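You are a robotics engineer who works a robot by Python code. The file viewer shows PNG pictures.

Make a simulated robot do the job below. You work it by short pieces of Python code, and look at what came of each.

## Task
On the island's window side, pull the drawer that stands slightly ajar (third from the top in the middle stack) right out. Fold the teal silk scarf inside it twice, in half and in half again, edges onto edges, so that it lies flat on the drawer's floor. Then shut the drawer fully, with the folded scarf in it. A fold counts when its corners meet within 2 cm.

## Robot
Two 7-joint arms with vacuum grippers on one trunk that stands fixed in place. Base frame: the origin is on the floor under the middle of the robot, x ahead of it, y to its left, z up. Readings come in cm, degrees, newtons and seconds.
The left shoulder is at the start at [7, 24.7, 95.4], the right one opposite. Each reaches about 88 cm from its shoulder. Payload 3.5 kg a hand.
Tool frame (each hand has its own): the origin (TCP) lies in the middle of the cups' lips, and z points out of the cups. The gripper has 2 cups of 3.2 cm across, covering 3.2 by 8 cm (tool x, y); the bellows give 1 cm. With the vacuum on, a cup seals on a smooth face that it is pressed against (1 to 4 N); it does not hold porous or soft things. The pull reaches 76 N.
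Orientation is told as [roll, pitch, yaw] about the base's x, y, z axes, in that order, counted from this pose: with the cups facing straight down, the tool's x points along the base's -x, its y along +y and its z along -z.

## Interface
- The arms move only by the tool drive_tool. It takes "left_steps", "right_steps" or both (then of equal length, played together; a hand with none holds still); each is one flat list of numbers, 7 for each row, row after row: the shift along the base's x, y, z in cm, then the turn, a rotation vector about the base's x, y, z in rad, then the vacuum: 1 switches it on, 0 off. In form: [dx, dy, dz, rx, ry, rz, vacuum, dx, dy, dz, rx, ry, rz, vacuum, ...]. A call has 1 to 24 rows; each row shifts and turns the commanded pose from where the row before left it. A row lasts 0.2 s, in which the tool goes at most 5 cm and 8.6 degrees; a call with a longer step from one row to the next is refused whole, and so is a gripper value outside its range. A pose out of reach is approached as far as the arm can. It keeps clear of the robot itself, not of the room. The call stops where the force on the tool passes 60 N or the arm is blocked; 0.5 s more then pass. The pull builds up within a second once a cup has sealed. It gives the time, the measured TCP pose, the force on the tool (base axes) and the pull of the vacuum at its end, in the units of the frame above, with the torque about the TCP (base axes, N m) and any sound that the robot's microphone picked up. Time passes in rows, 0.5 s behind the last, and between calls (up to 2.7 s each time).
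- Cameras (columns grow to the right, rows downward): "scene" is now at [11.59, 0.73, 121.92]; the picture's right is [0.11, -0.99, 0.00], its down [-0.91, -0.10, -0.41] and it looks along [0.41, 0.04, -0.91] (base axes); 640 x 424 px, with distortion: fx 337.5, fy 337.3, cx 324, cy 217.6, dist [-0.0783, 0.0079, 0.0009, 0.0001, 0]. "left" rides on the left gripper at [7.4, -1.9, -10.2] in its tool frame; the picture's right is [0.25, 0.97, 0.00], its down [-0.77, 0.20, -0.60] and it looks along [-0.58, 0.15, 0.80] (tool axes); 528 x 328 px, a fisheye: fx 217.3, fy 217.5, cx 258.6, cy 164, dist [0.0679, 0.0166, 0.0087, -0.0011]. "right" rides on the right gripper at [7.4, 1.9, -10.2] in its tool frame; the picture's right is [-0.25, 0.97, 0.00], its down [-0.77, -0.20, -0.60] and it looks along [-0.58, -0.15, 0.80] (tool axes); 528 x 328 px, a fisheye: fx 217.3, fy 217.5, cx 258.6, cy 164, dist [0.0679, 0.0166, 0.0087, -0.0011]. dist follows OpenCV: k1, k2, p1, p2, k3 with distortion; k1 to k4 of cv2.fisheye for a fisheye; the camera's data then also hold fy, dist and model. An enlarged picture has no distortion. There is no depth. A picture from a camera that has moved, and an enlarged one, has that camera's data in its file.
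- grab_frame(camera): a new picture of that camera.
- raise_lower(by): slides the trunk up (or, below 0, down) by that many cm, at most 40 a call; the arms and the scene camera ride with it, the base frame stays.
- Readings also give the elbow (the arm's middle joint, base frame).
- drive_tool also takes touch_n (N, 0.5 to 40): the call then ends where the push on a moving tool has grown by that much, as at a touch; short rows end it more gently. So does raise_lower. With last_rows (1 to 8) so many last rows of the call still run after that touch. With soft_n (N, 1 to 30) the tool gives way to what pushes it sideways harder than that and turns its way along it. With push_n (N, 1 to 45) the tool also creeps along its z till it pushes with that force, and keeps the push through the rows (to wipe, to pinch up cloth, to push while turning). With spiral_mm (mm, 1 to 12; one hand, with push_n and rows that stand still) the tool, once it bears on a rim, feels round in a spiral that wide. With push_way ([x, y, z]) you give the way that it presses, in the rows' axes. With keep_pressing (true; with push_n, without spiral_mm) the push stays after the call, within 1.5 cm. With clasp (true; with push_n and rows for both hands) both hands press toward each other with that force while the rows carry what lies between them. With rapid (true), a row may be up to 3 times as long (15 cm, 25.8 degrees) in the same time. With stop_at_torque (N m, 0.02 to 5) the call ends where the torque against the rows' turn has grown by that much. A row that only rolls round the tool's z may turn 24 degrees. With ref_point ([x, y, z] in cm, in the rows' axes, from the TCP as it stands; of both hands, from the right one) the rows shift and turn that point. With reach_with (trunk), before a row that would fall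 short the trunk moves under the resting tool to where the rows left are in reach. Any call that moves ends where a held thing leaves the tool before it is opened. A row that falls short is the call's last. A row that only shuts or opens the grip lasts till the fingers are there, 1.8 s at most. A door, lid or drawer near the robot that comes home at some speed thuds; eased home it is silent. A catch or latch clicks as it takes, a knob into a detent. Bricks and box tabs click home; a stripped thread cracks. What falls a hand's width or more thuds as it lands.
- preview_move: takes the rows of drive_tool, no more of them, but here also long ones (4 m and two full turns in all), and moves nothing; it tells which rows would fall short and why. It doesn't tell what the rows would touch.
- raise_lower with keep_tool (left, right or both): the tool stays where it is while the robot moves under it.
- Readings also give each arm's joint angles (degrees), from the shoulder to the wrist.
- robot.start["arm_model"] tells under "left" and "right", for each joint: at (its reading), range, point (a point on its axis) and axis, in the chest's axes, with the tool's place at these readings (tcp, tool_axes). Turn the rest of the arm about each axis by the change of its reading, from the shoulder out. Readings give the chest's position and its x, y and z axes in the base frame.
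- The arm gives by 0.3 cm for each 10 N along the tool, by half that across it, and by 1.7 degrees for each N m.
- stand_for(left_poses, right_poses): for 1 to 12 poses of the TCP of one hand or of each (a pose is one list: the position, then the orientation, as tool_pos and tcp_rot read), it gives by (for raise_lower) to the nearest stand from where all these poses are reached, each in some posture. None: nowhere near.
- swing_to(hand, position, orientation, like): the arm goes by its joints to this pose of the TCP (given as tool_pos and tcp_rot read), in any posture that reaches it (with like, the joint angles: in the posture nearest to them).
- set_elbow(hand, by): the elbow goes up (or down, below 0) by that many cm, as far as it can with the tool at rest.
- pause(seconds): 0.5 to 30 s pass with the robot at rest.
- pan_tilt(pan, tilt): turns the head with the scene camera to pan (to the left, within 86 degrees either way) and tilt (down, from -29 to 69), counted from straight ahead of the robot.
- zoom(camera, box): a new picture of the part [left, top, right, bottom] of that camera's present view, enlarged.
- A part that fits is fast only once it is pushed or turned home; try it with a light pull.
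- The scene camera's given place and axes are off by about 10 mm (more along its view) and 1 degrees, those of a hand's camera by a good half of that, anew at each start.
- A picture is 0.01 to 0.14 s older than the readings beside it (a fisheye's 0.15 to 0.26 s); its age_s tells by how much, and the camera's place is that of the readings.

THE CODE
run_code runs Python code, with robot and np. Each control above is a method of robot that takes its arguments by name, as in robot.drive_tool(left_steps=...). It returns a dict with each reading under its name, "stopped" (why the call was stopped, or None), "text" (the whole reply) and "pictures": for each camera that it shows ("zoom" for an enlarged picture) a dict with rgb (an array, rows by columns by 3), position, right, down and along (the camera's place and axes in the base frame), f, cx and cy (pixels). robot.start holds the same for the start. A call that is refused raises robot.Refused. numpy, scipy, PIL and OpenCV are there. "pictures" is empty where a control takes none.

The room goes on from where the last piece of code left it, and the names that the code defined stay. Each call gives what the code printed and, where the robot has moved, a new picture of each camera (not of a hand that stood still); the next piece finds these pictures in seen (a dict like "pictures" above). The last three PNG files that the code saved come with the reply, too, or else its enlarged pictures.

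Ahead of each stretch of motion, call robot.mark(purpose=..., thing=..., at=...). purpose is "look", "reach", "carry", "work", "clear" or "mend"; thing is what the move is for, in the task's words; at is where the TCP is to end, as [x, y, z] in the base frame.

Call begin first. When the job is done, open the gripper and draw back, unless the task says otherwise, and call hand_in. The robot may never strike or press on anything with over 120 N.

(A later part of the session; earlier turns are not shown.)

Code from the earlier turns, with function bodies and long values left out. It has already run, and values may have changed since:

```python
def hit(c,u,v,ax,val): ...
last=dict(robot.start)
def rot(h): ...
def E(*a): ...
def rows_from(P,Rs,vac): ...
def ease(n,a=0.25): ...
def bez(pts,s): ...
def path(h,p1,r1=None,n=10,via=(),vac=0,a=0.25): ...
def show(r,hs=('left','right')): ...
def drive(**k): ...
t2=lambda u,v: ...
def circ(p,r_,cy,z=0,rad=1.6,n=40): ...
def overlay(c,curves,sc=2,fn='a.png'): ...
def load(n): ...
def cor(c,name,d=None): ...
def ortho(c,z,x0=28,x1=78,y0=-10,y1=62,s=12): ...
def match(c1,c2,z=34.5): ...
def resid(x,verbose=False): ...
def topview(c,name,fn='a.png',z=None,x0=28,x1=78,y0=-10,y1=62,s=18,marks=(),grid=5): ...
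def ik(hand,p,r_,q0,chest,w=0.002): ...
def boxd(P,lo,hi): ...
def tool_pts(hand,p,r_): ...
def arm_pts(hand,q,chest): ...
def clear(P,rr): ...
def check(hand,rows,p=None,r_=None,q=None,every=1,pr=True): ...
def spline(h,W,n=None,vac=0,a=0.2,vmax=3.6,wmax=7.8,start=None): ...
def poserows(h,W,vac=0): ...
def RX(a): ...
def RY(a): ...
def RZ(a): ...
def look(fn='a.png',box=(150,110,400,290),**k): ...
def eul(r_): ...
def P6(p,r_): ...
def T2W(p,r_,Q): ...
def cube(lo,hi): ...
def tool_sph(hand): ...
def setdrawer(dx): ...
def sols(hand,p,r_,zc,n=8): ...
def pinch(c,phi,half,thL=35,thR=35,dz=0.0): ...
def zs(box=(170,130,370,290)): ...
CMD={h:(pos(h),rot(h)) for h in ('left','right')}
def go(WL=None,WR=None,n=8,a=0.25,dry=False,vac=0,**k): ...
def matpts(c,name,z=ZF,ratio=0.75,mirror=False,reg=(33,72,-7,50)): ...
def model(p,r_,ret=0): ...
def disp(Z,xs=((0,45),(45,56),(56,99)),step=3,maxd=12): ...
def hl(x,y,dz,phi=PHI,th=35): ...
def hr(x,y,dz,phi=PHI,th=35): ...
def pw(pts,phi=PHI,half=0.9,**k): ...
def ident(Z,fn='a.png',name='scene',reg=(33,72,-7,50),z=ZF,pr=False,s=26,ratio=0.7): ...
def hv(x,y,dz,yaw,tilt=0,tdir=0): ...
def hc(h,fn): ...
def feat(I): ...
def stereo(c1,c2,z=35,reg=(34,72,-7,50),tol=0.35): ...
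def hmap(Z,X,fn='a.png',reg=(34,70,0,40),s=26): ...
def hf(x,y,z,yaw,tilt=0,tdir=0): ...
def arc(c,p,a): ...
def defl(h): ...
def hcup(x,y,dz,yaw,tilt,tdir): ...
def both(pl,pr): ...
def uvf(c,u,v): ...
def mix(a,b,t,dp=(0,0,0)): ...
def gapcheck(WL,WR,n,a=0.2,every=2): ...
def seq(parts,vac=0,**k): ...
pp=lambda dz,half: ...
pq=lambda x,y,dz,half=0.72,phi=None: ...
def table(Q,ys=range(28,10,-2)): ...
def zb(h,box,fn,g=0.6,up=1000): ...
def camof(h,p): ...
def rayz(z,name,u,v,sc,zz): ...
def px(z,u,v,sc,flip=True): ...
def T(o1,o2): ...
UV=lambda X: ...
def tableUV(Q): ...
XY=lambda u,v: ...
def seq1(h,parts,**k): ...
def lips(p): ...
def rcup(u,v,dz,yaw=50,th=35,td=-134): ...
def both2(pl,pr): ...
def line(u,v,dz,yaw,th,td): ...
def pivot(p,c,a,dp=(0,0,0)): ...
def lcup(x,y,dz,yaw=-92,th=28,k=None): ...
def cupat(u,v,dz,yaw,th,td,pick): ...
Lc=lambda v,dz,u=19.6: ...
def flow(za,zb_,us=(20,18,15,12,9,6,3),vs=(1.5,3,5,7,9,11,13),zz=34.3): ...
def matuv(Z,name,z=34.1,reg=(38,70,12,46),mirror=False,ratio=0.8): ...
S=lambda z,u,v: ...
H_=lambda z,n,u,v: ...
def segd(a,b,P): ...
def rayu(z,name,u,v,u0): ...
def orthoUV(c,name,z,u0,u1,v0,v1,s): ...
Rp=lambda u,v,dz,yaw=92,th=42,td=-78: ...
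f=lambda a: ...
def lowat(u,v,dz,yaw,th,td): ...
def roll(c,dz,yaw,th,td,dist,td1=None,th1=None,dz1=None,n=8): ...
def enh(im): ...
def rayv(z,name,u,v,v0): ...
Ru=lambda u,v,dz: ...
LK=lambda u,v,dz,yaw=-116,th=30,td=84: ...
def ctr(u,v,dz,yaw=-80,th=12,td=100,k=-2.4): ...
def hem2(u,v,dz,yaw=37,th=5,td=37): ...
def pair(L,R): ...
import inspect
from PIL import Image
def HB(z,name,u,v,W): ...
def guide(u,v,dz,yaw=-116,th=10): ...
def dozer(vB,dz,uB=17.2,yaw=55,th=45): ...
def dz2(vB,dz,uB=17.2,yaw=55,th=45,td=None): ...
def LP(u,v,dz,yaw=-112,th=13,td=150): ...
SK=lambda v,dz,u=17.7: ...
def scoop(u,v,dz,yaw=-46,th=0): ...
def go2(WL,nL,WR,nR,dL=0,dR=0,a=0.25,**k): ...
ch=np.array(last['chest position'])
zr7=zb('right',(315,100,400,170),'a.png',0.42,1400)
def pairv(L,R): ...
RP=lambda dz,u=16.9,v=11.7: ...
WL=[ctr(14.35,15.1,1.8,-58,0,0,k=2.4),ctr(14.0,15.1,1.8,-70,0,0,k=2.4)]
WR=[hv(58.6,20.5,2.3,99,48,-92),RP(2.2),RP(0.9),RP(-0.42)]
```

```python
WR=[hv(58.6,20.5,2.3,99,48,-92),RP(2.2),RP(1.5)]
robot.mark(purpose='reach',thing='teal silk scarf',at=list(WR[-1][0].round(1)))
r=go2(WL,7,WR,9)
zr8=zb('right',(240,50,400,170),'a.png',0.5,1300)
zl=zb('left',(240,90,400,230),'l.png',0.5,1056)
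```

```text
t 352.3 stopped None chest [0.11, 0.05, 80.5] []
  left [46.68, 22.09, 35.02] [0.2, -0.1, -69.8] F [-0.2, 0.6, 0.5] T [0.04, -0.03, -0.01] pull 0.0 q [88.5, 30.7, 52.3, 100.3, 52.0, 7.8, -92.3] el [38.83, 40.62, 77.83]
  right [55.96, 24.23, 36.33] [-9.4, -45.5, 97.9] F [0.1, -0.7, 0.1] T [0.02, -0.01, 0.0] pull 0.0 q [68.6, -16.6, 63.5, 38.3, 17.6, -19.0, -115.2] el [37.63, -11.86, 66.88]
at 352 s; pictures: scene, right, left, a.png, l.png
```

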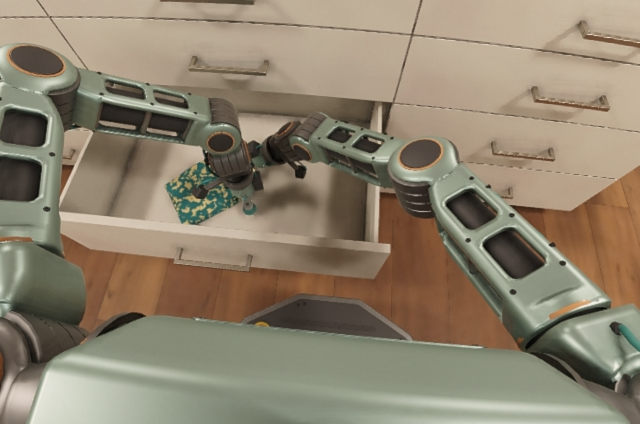

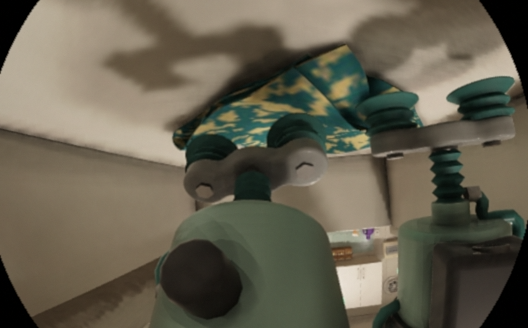

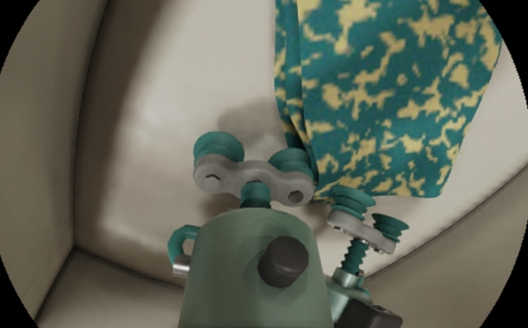

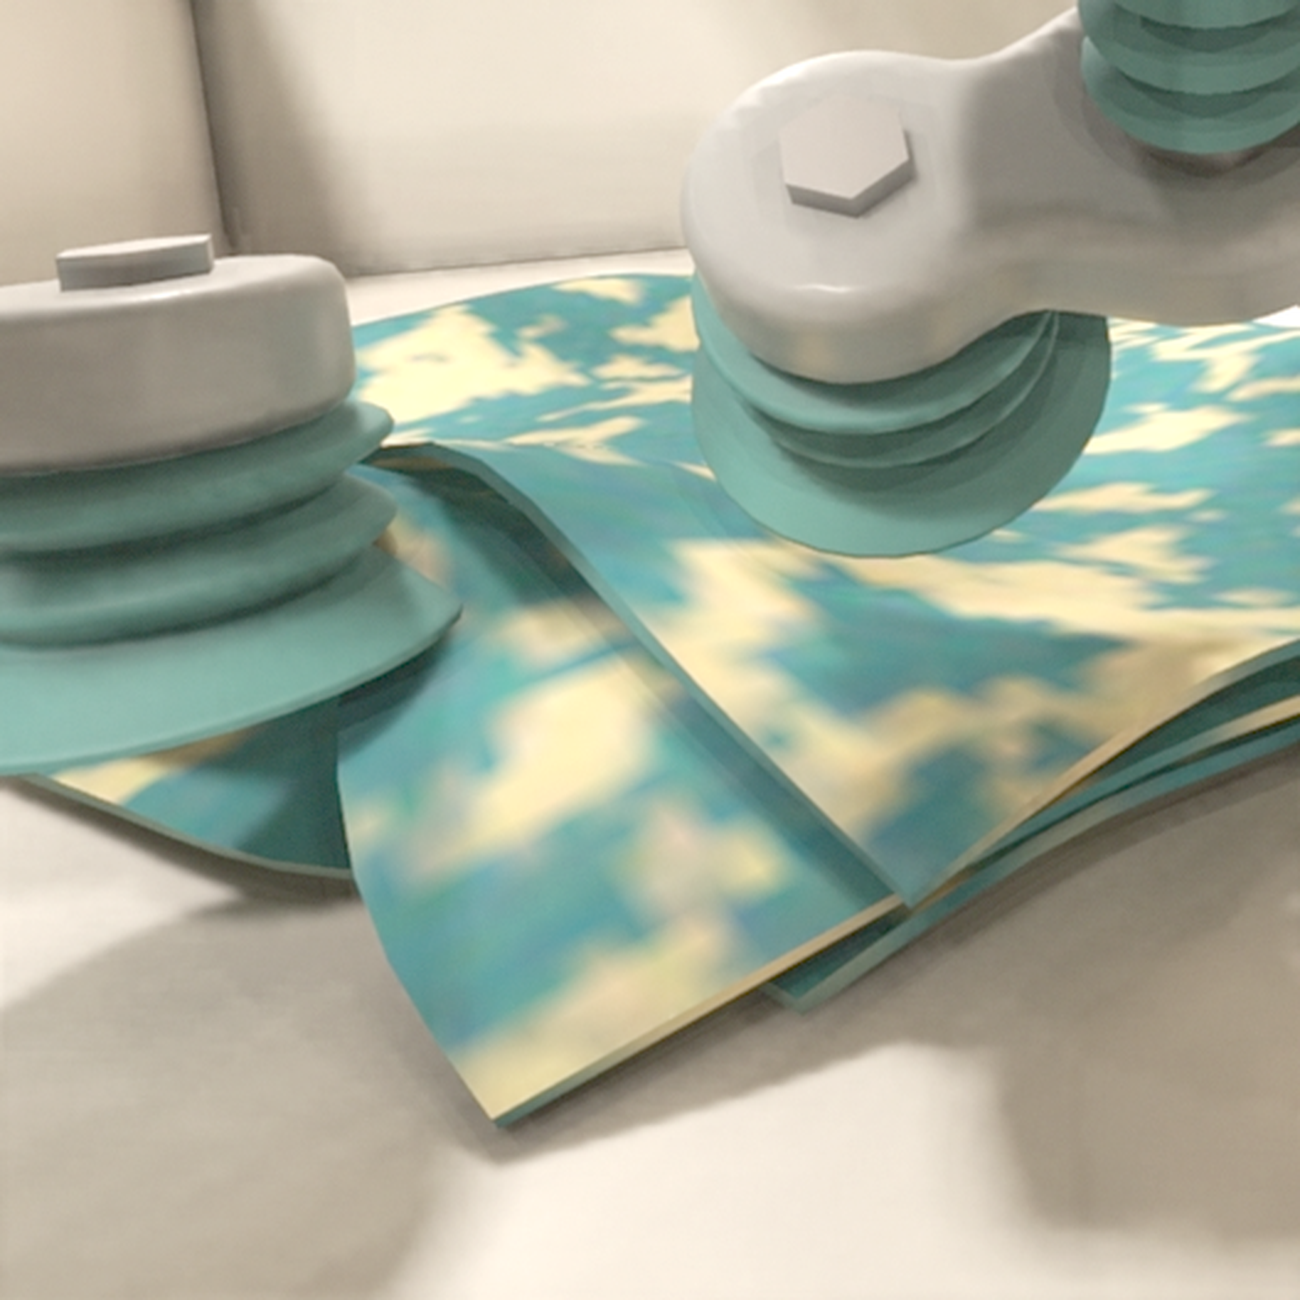

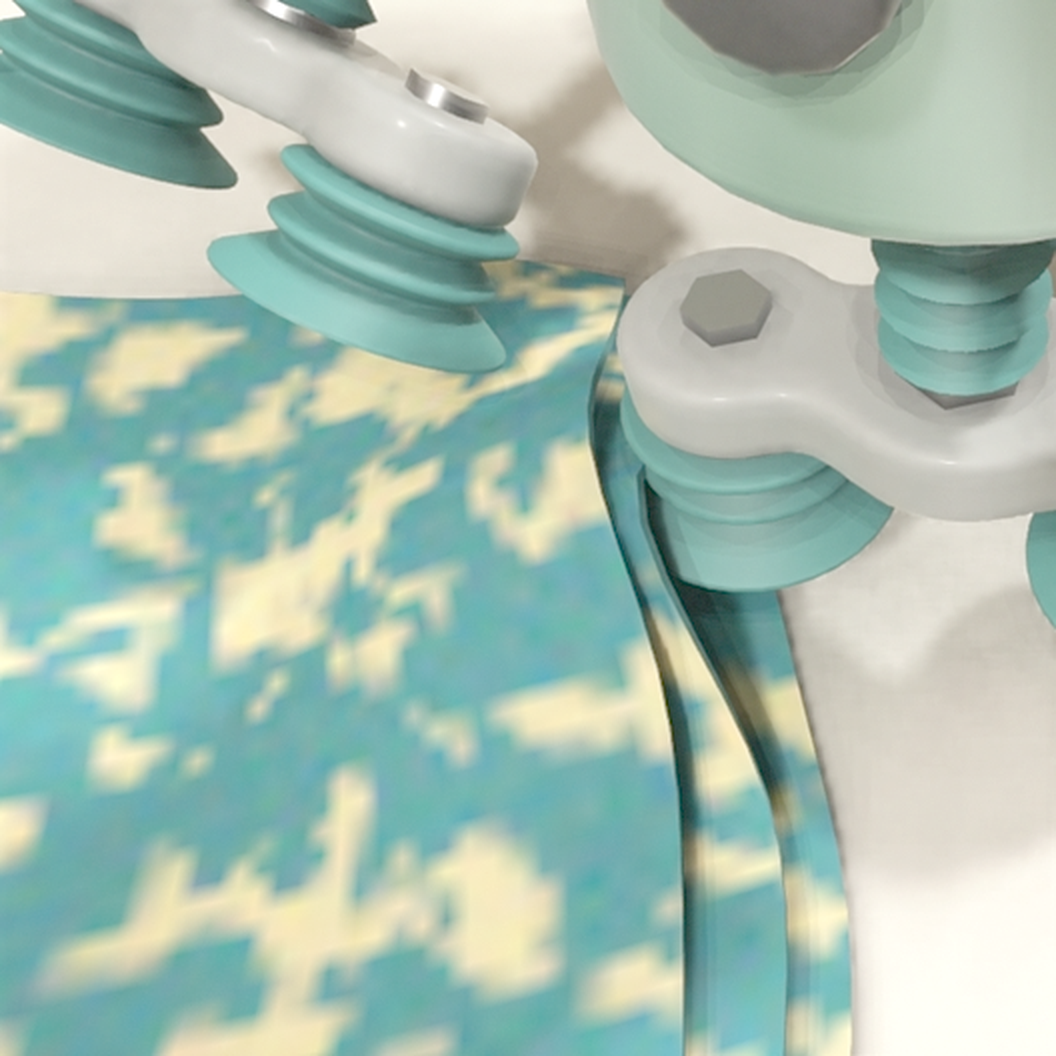

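```python
sc=1300/528
X,e=T(HB(zl,'left',624,283,1056),HB(zr8,'right',908,898,1300)); print('TR',np.round(UV(X),2),round(e,2))
X,e=T(HB(zr7,'right',803,957,1400),HB(zr8,'right',802,1012,1300)); print('TL (two times)',np.round(UV(X),2),round(e,2))
for zz in (33.3,33.45,33.6): print(zz,'TL',np.round(UV(rayz(zr8,'right',802,1012,sc,zz)),1),'BR',np.round(UV(rayz(zr8,'right',502,1128,sc,zz)),1))
print('BR shadow',np.round(UV(rayz(zr8,'right',500,1163,sc,33.3)),1))
```

```text
TR [18.9 13.6  0.5] 0.03
TL (two times) [18.6 14.1  0.1] 0.04
33.3 TL [18.5 14.   0. ] BR [17.9 15.4  0. ]
33.45 TL [18.7 14.2  0.2] BR [18.1 15.5  0.2]
33.6 TL [18.9 14.3  0.3] BR [18.3 15.6  0.3]
BR shadow [18.2 15.6  0. ]
at 352 s; pictures: none, as the robot has not moved
```

```python
WR=[RP(0.5),RP(-0.42)]
robot.mark(purpose='work',thing='teal silk scarf',at=list(WR[-1][0].round(1)))
r=go(WR=WR,n=5)
zr9=zb('right',(240,60,400,180),'a.png',0.5,1300)
zl=zb('left',(240,90,400,230),'l.png',0.5,1056)
sc=1300/528
```

```text
t 353.6 stopped None chest [0.08, 0.05, 80.51] []
  right [55.98, 24.38, 34.51] [-9.3, -45.6, 97.9] F [0.8, 0.6, 3.5] T [-0.05, 0.07, -0.02] pull 0.1 q [65.7, -19.5, 61.3, 31.0, 16.1, -22.5, -115.7] el [36.39, -10.22, 65.4]
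at 354 s; pictures: scene, right, a.png, l.png
```

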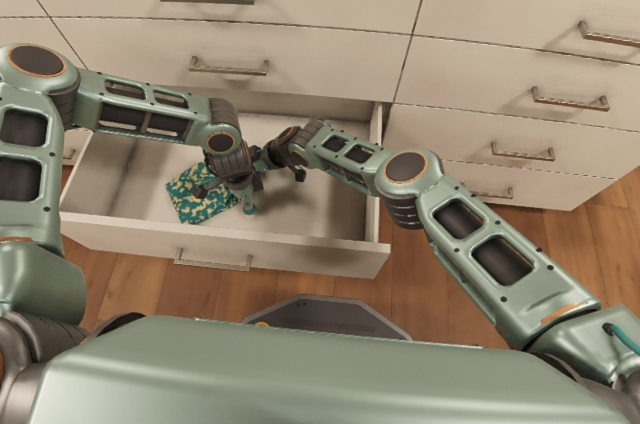

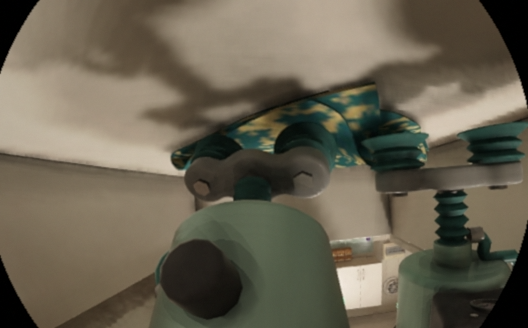

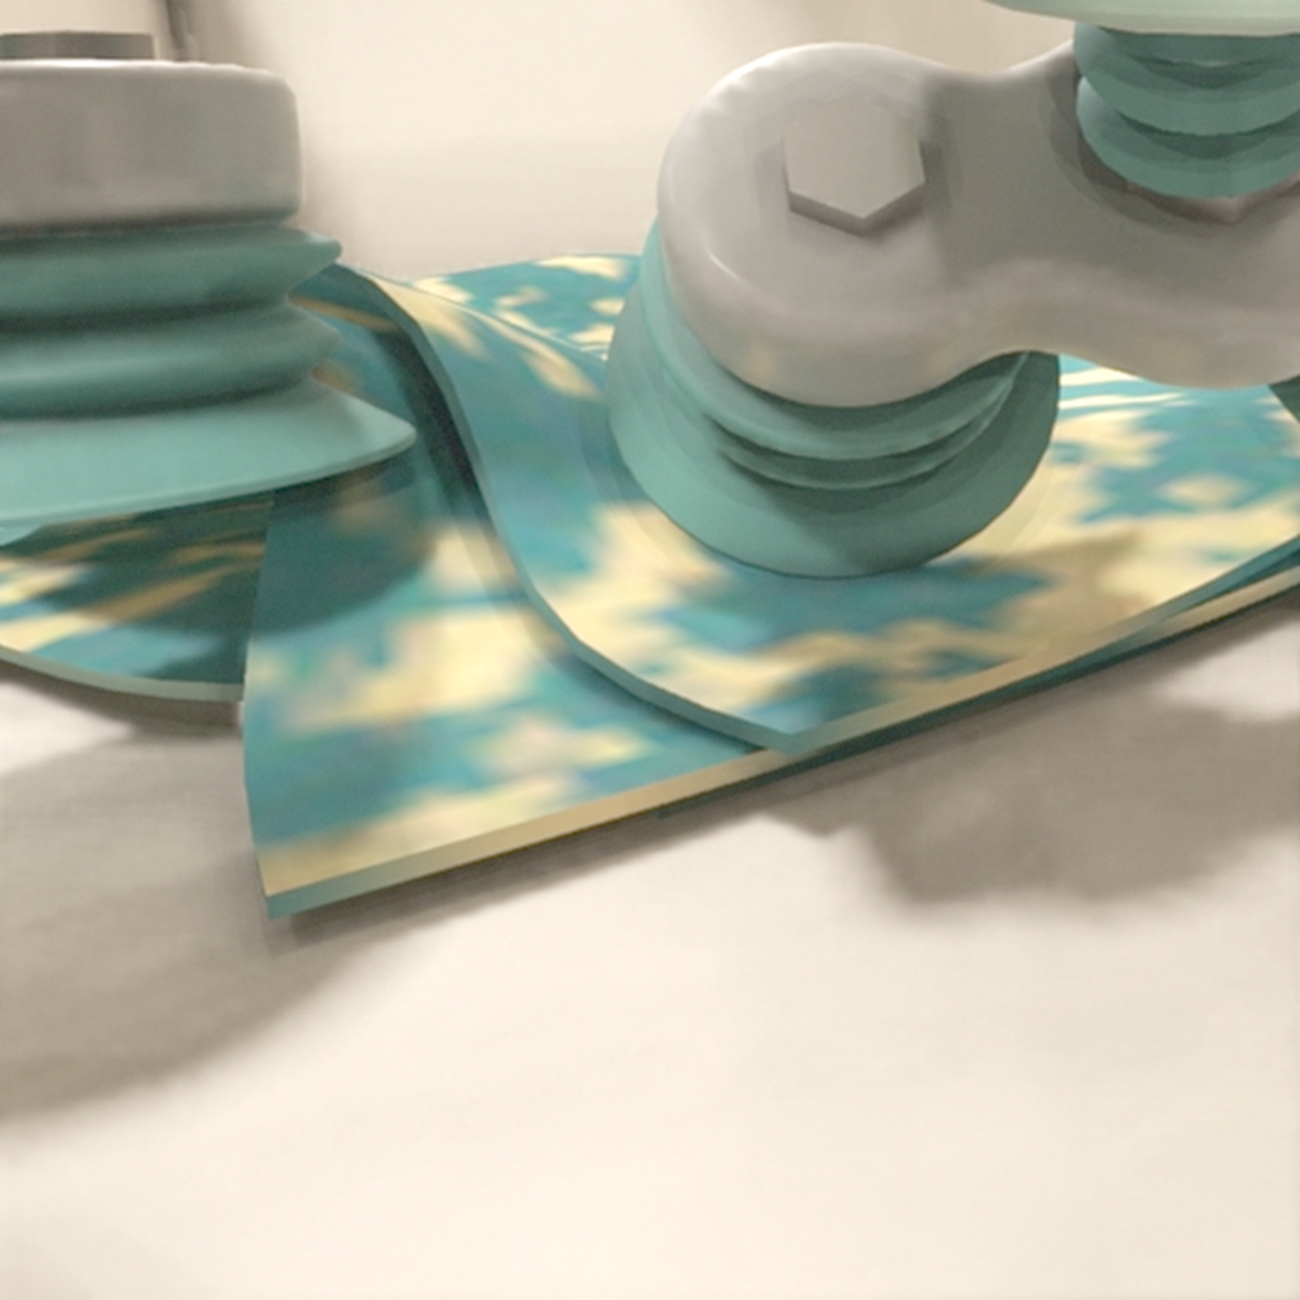

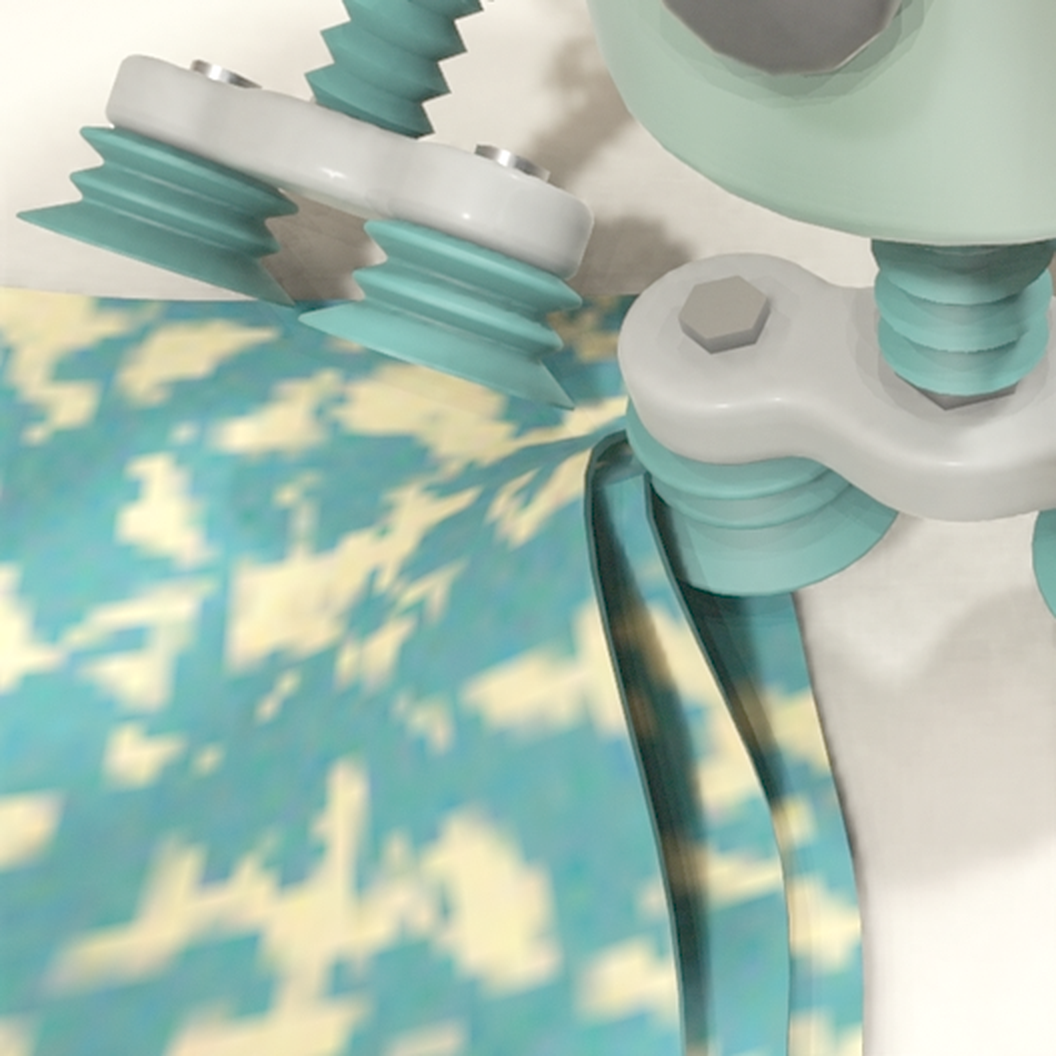

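```python
sc=1300/528
print('TL',np.round(UV(rayz(zr9,'right',662,819,sc,33.35)),1),'BR',np.round(UV(rayz(zr9,'right',272,917,sc,33.5)),1),'TR',[np.round(UV(rayz(zr9,'right',792,757,sc,zz)),1) for zz in (33.6,33.75)])
print('BL hem',[np.round(UV(rayz(zr9,'right',u,v,sc,33.55)),1) for u,v in [(5,658),(120,693),(240,700)]])
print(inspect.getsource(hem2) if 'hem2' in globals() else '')
fl=robot.grab_frame(camera='left')['pictures']['left']
zk=robot.zoom(camera='scene',box=[165,130,305,230])['pictures']['zoom']; Image.fromarray(zk['rgb']).save('s.png')
for nm,(u,v,zz) in dict(Klow=(97,396,33.6),F=(24,237,34),hem1=(160,399,33.6),hem2=(260,350,33.6)).items(): print(nm,np.round(UV(hit(cor(zk,'scene'),u,v,2,zz)),1))
```

```text
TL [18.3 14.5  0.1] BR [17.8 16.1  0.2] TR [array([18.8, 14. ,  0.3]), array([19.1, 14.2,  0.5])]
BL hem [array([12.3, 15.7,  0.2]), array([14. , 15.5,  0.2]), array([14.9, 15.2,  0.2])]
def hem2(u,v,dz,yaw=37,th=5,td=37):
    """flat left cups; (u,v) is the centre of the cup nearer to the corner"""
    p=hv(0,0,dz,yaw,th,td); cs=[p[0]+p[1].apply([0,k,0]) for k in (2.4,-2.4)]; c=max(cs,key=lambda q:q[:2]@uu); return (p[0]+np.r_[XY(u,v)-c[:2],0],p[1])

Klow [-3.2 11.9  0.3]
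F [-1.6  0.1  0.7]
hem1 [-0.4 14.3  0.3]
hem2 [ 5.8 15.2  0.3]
at 354 s; pictures: s.png
```

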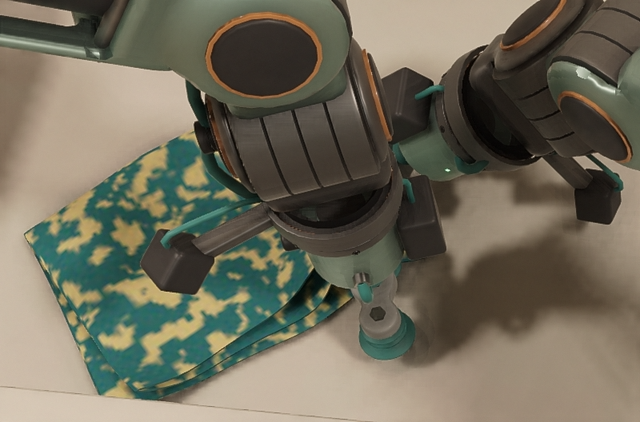

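```python
HG=lambda u,v,dz,yaw=-72,th=0,td=0: ctr(u,v,dz,yaw,th,td,k=2.4)
WL=[HG(13.9,15.3,2.6),HG(13.8,14.5,3.2),HG(13.2,13.8,2.3),HG(12.0,13.5,1.15),HG(10.5,13.4,0.72),HG(8.0,13.4,0.7)]
gapcheck(WL,[CMD['right']],14,a=0.2)
pair(HG(3.5,13.2,0.7,-72,6,20),CMD['right'])
```

```text
2 [46.6 22.2 35.7] [56.  24.4 34.4] gap 2.3 (5.6, 'front', 9) (6.7, 'wallR', 9) err 0.0 0.0
4 [47.1 22.9 36.6] [56.  24.4 34.4] gap 2.3 (6.2, 'front', 9) (6.7, 'wallR', 9) err 0.0 0.0
6 [47.1 24.  35.3] [56.  24.4 34.4] gap 1.9 (6.2, 'front', 9) (6.7, 'wallR', 9) err 0.0 0.0
8 [46.4 25.1 34.4] [56.  24.4 34.4] gap 2.7 (5.4, 'front', 9) (6.7, 'wallR', 9) err 0.0 0.0
10 [45.3 26.2 34.1] [56.  24.4 34.4] gap 4.1 (4.4, 'front', 9) (6.7, 'wallR', 9) err 0.0 0.0
12 [44.3 27.3 34.1] [56.  24.4 34.4] gap 5.6 (3.3, 'front', 9) (6.7, 'wallR', 9) err 0.0 0.0
14 [43.9 27.7 34.1] [56.  24.4 34.4] gap 6.2 (2.9, 'front', 9) (6.7, 'wallR', 9) err 0.0 0.0
every row is in reach
gap 9.7 (11, 11) L (1.0, 'front', 9) [  90.   45.   47.  106.   49.    5. -105.] 0.0 R (6.8, 'wallR', 9) [  65.  -20.   61.   30.   16.  -23. -116.] 0.0
at 354 s; pictures: scene
```

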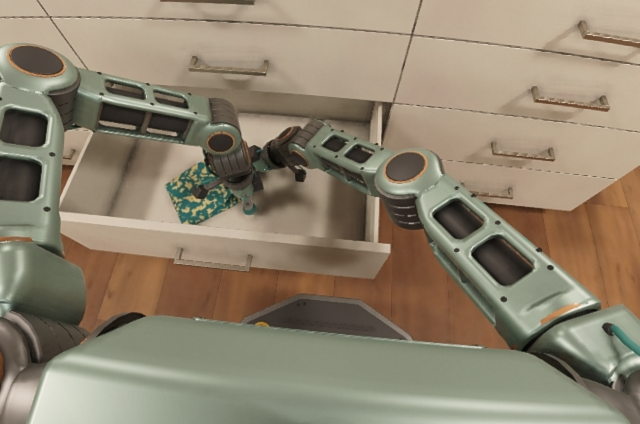

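```python
WL=[HG(13.9,15.3,2.6,-74),HG(13.8,14.5,3.2,-84),HG(13.2,13.8,2.3,-88),HG(12.0,13.5,1.15,-88),HG(10.5,13.4,0.72,-88),HG(8.0,13.4,0.7,-88)]
pair(WL[-1],CMD['right']); pair(HG(3.5,13.2,0.7,-88,0,0),CMD['right'])
robot.mark(purpose='work',thing='teal silk scarf',at=list(WL[-1][0].round(1)))
r=go(WL=WL,n=15,a=0.2)
z32=zs((165,130,305,230)); Image.fromarray(z32['rgb']).save('s.png'); flow(zk,z32)
zr10=zb('right',(270,60,440,180),'a.png',0.5,1300)
fl=hc('left','l.png')
```

```text
gap 6.2 (0, 0) L (4.9, 'front', 9) [  90.   39.   45.  105.   47.   10. -116.] 0.0 R (6.8, 'wallR', 9) [  65.  -20.   61.   30.   16.  -23. -116.] 0.0
gap 10.6 (0, 0) L (1.9, 'front', 9) [  91.   46.   43.  109.   45.   13. -120.] 0.0 R (6.8, 'wallR', 9) [  65.  -20.   61.   30.   16.  -23. -116.] 0.0
t 357.1 stopped None chest [0.08, 0.05, 80.46] []
  left [43.6, 28.18, 34.12] [0.0, -0.3, -88.1] F [0.3, 0.0, 0.5] T [0.0, 0.04, 0.01] pull 0.0 q [90.1, 39.7, 46.4, 105.5, 47.3, 10.5, -116.4] el [35.87, 45.74, 78.56]
u\v (1.5, 3, 5, 7, 9, 11, 13)
20  -4.1, 1.4?  -2.8,-12.5   -0.9,-0.8?   0.0,-1.3?  -0.1, 0.0   -0.5, 1.2?  -0.9, 0.3 
18 -10.0,-2.8   -6.3,-2.3?  -3.3, 4.2?  -9.8,21.6? -12.9,14.4?  -7.6,-2.2?  -4.3,10.4?
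15  -3.8,-13.7?   4.1,-10.5?  -7.7,28.6?  -2.7,24.1?   8.1,16.6?  11.4,-3.6?  -3.5,-13.4?
12  -1.0,-14.5?  -3.5,-0.1   -1.9, 4.4?   4.1, 4.0?   6.2, 4.6?   4.7,-1.6?   1.6,-8.4?
9   1.8,-11.8?   2.4,-10.2?  -0.1,-3.7?   6.2,-1.0?   3.5,-0.2?   1.3,-2.1?   1.7,-2.4?
6   1.4,-9.4?  -2.1,-7.1?   1.9,-3.8?   2.8,-1.5?   3.7, 0.1?  -1.8, 3.3?  -2.5, 0.8?
3  -0.2,-8.4?  -1.2,-2.5?   0.9,-5.6?  -1.9, 5.6?  -0.9,-0.2?   1.3, 3.6?  -0.9,-0.2?
at 357 s; pictures: scene, left, s.png, a.png, l.png
```

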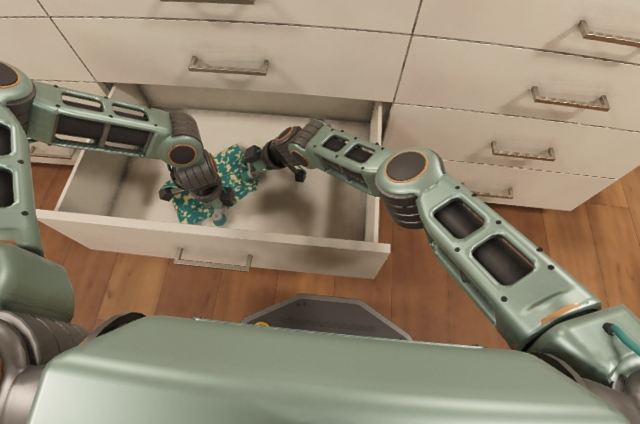

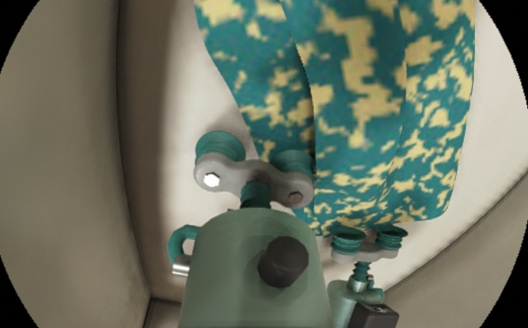

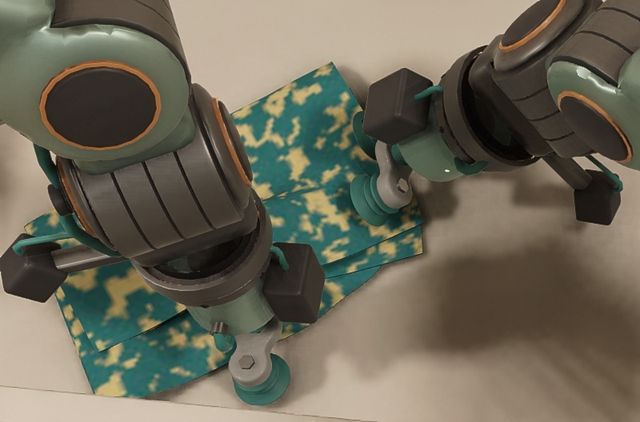

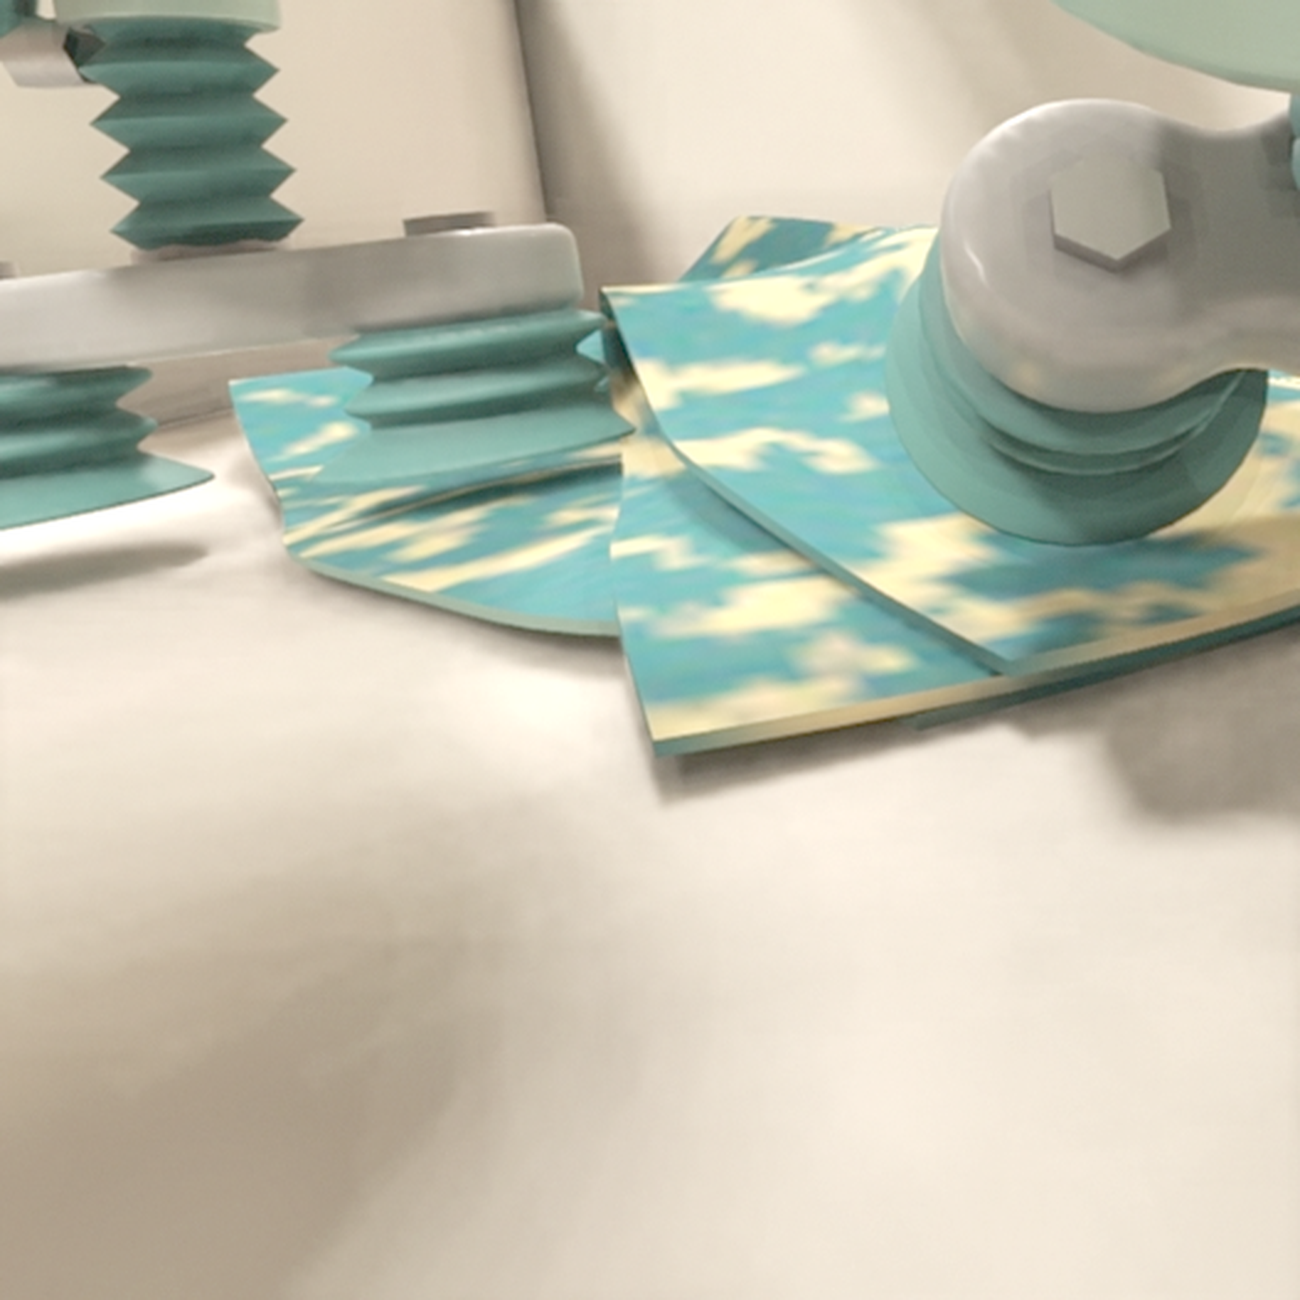

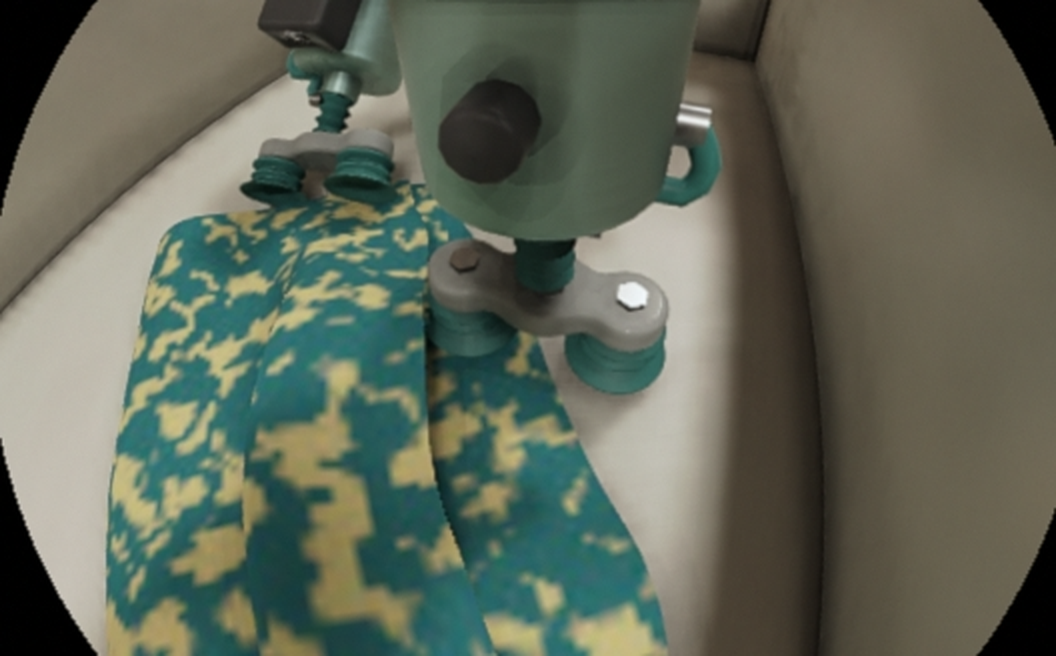

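```python
zl=zb('left',(250,60,420,230),'l.png',0.55,1200)
zr11=zb('right',(330,125,400,185),'a.png',0.5,1200)
zl3=robot.zoom(camera='left',box=[200,0,480,260])['pictures']['zoom']
Q=stereo(cor(z32,'scene'),cor(zl3,'left'),z=35); print(len(Q)); tableUV(Q)
zs2=zs((165,170,245,230)); Image.fromarray(zs2['rgb']).resize((1280,848),Image.LANCZOS).save('s.png')
```

```text
720
u\v     1     3     5     7     9    11    13    15
 23     .     .     .     .     .     .     .     .
 21     .     .     .     .     .     .     .     .
 19   1.6   1.8   1.5     .     .     .     .     .
 17   1.2   1.6   1.3   1.0   0.9     .     .     .
 15   1.1   1.3   1.0   0.9     .     .     .     .
 13   0.8   1.1   0.9   0.9     .   1.6   1.1     .
 11     .     .     .     .     .     .     .     .
  9     .     .     .     .     .     .     .     .
  7     .     .     .     .     .     .     .     .
  5     .     .     .     .     .     .     .     .
  3     .     .     .     .   1.6   0.9   0.7   0.6
  1     .     .     .     .   2.2   1.3   1.0   0.8
at 357 s; pictures: l.png, a.png, s.png
```

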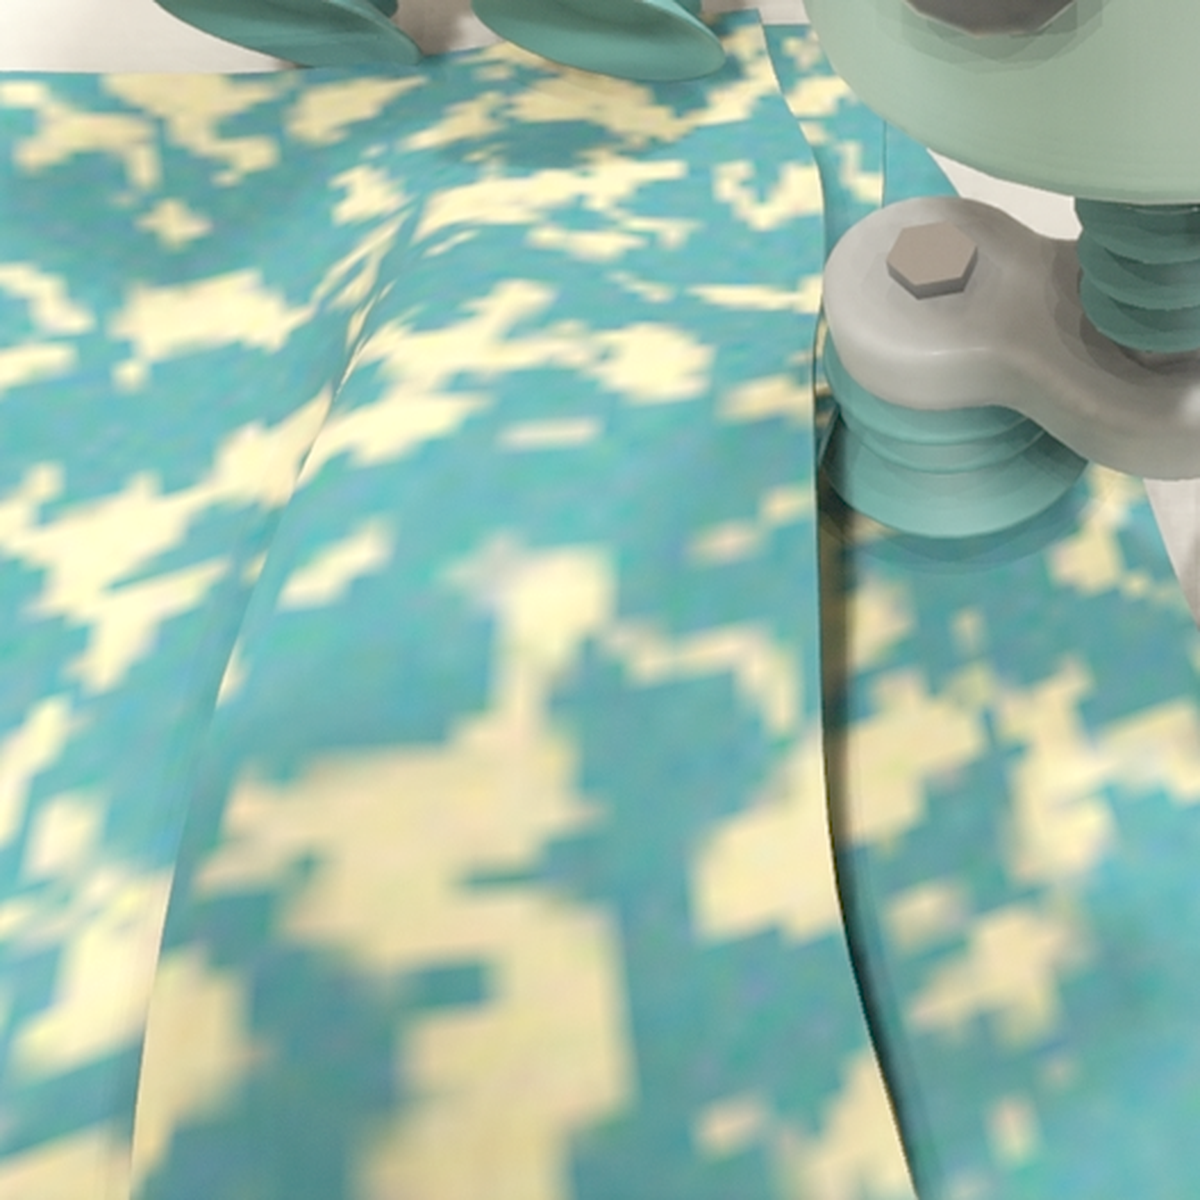

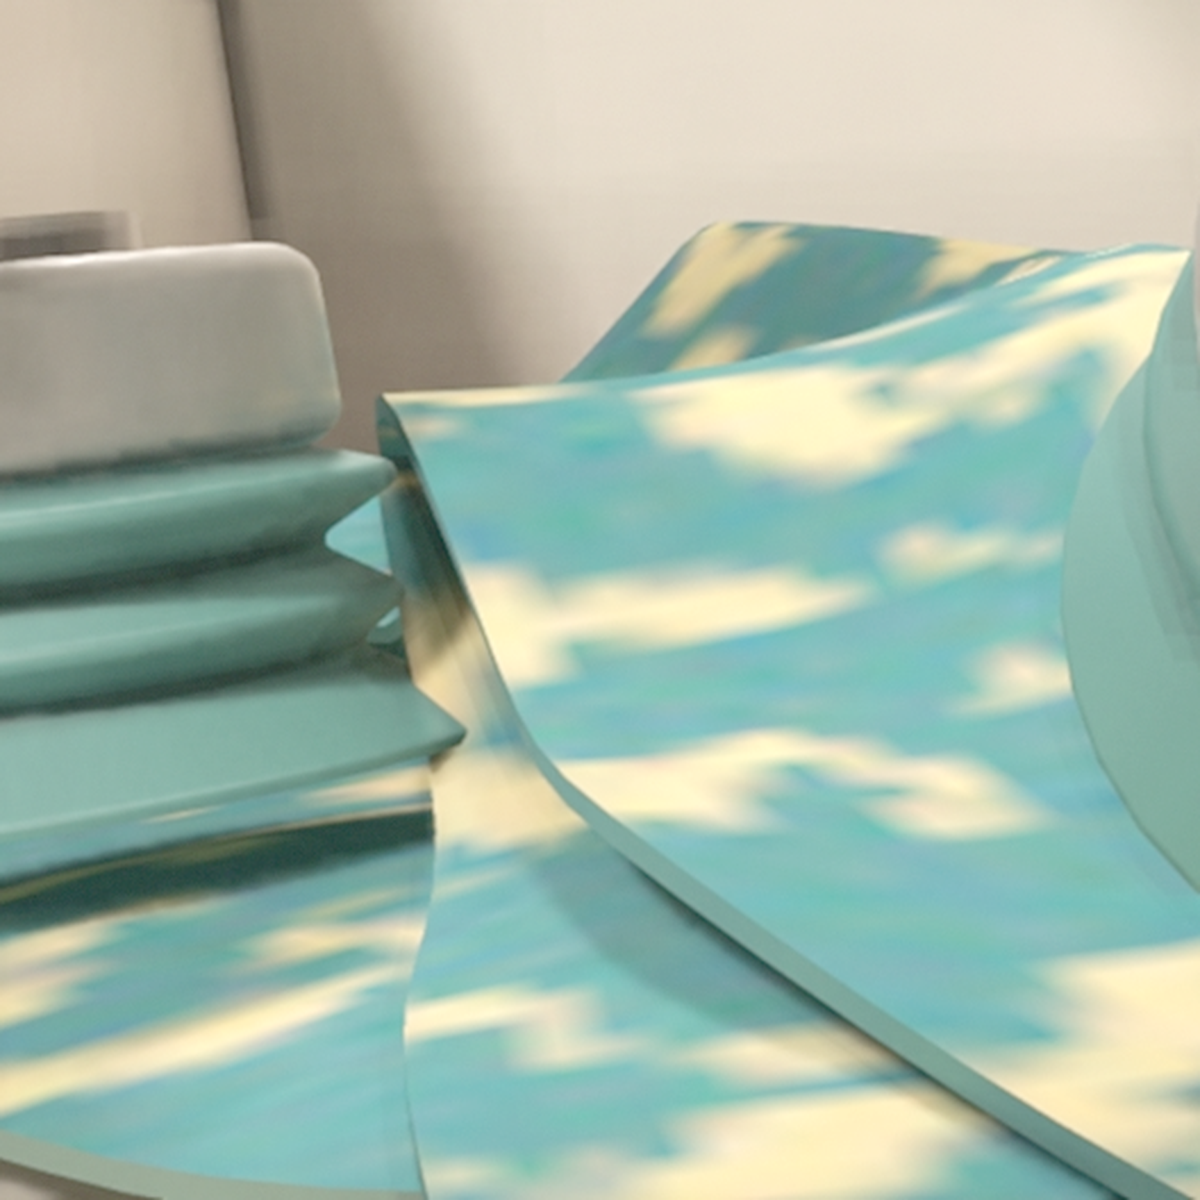

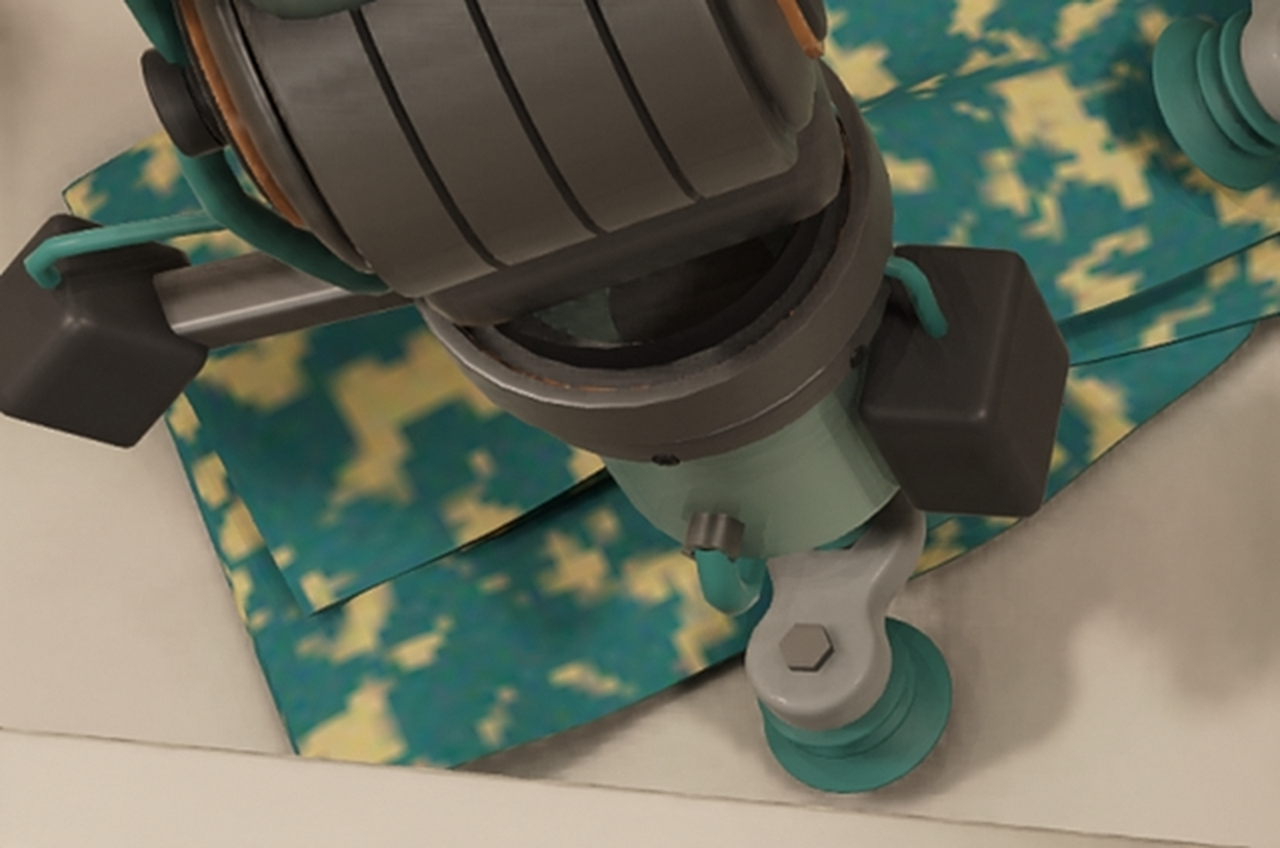

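```python
WL=[HG(8.0,15.0,0.95,-89),HG(8.0,17.3,1.0,-92)]
pair(WL[-1],CMD['right'])
robot.mark(purpose='mend',thing='teal silk scarf',at=list(WL[-1][0].round(1)))
r=go(WL=WL,n=8)
z33=zs((165,130,305,230)); Image.fromarray(z33['rgb']).save('s.png')
zr10=zb('right',(270,60,440,180),'a.png',0.5,1300)
fl=hc('left','l.png')
```

```text
gap 7.7 (0, 0) L (2.2, 'front', 17) [  89.   37.   46.  111.   48.   15. -114.] 0.0 R (6.8, 'wallR', 9) [  65.  -20.   61.   30.   16.  -23. -116.] 0.0
t 359.0 stopped None chest [0.08, 0.04, 80.46] []
  left [40.68, 25.84, 34.35] [0.2, -0.1, -92.1] F [0.8, -0.2, 0.0] T [0.01, 0.0, 0.0] pull 0.0 q [90.0, 37.8, 45.8, 111.4, 47.6, 14.9, -114.1] el [36.45, 44.94, 78.52]
at 359 s; pictures: scene, left, s.png, a.png, l.png
```

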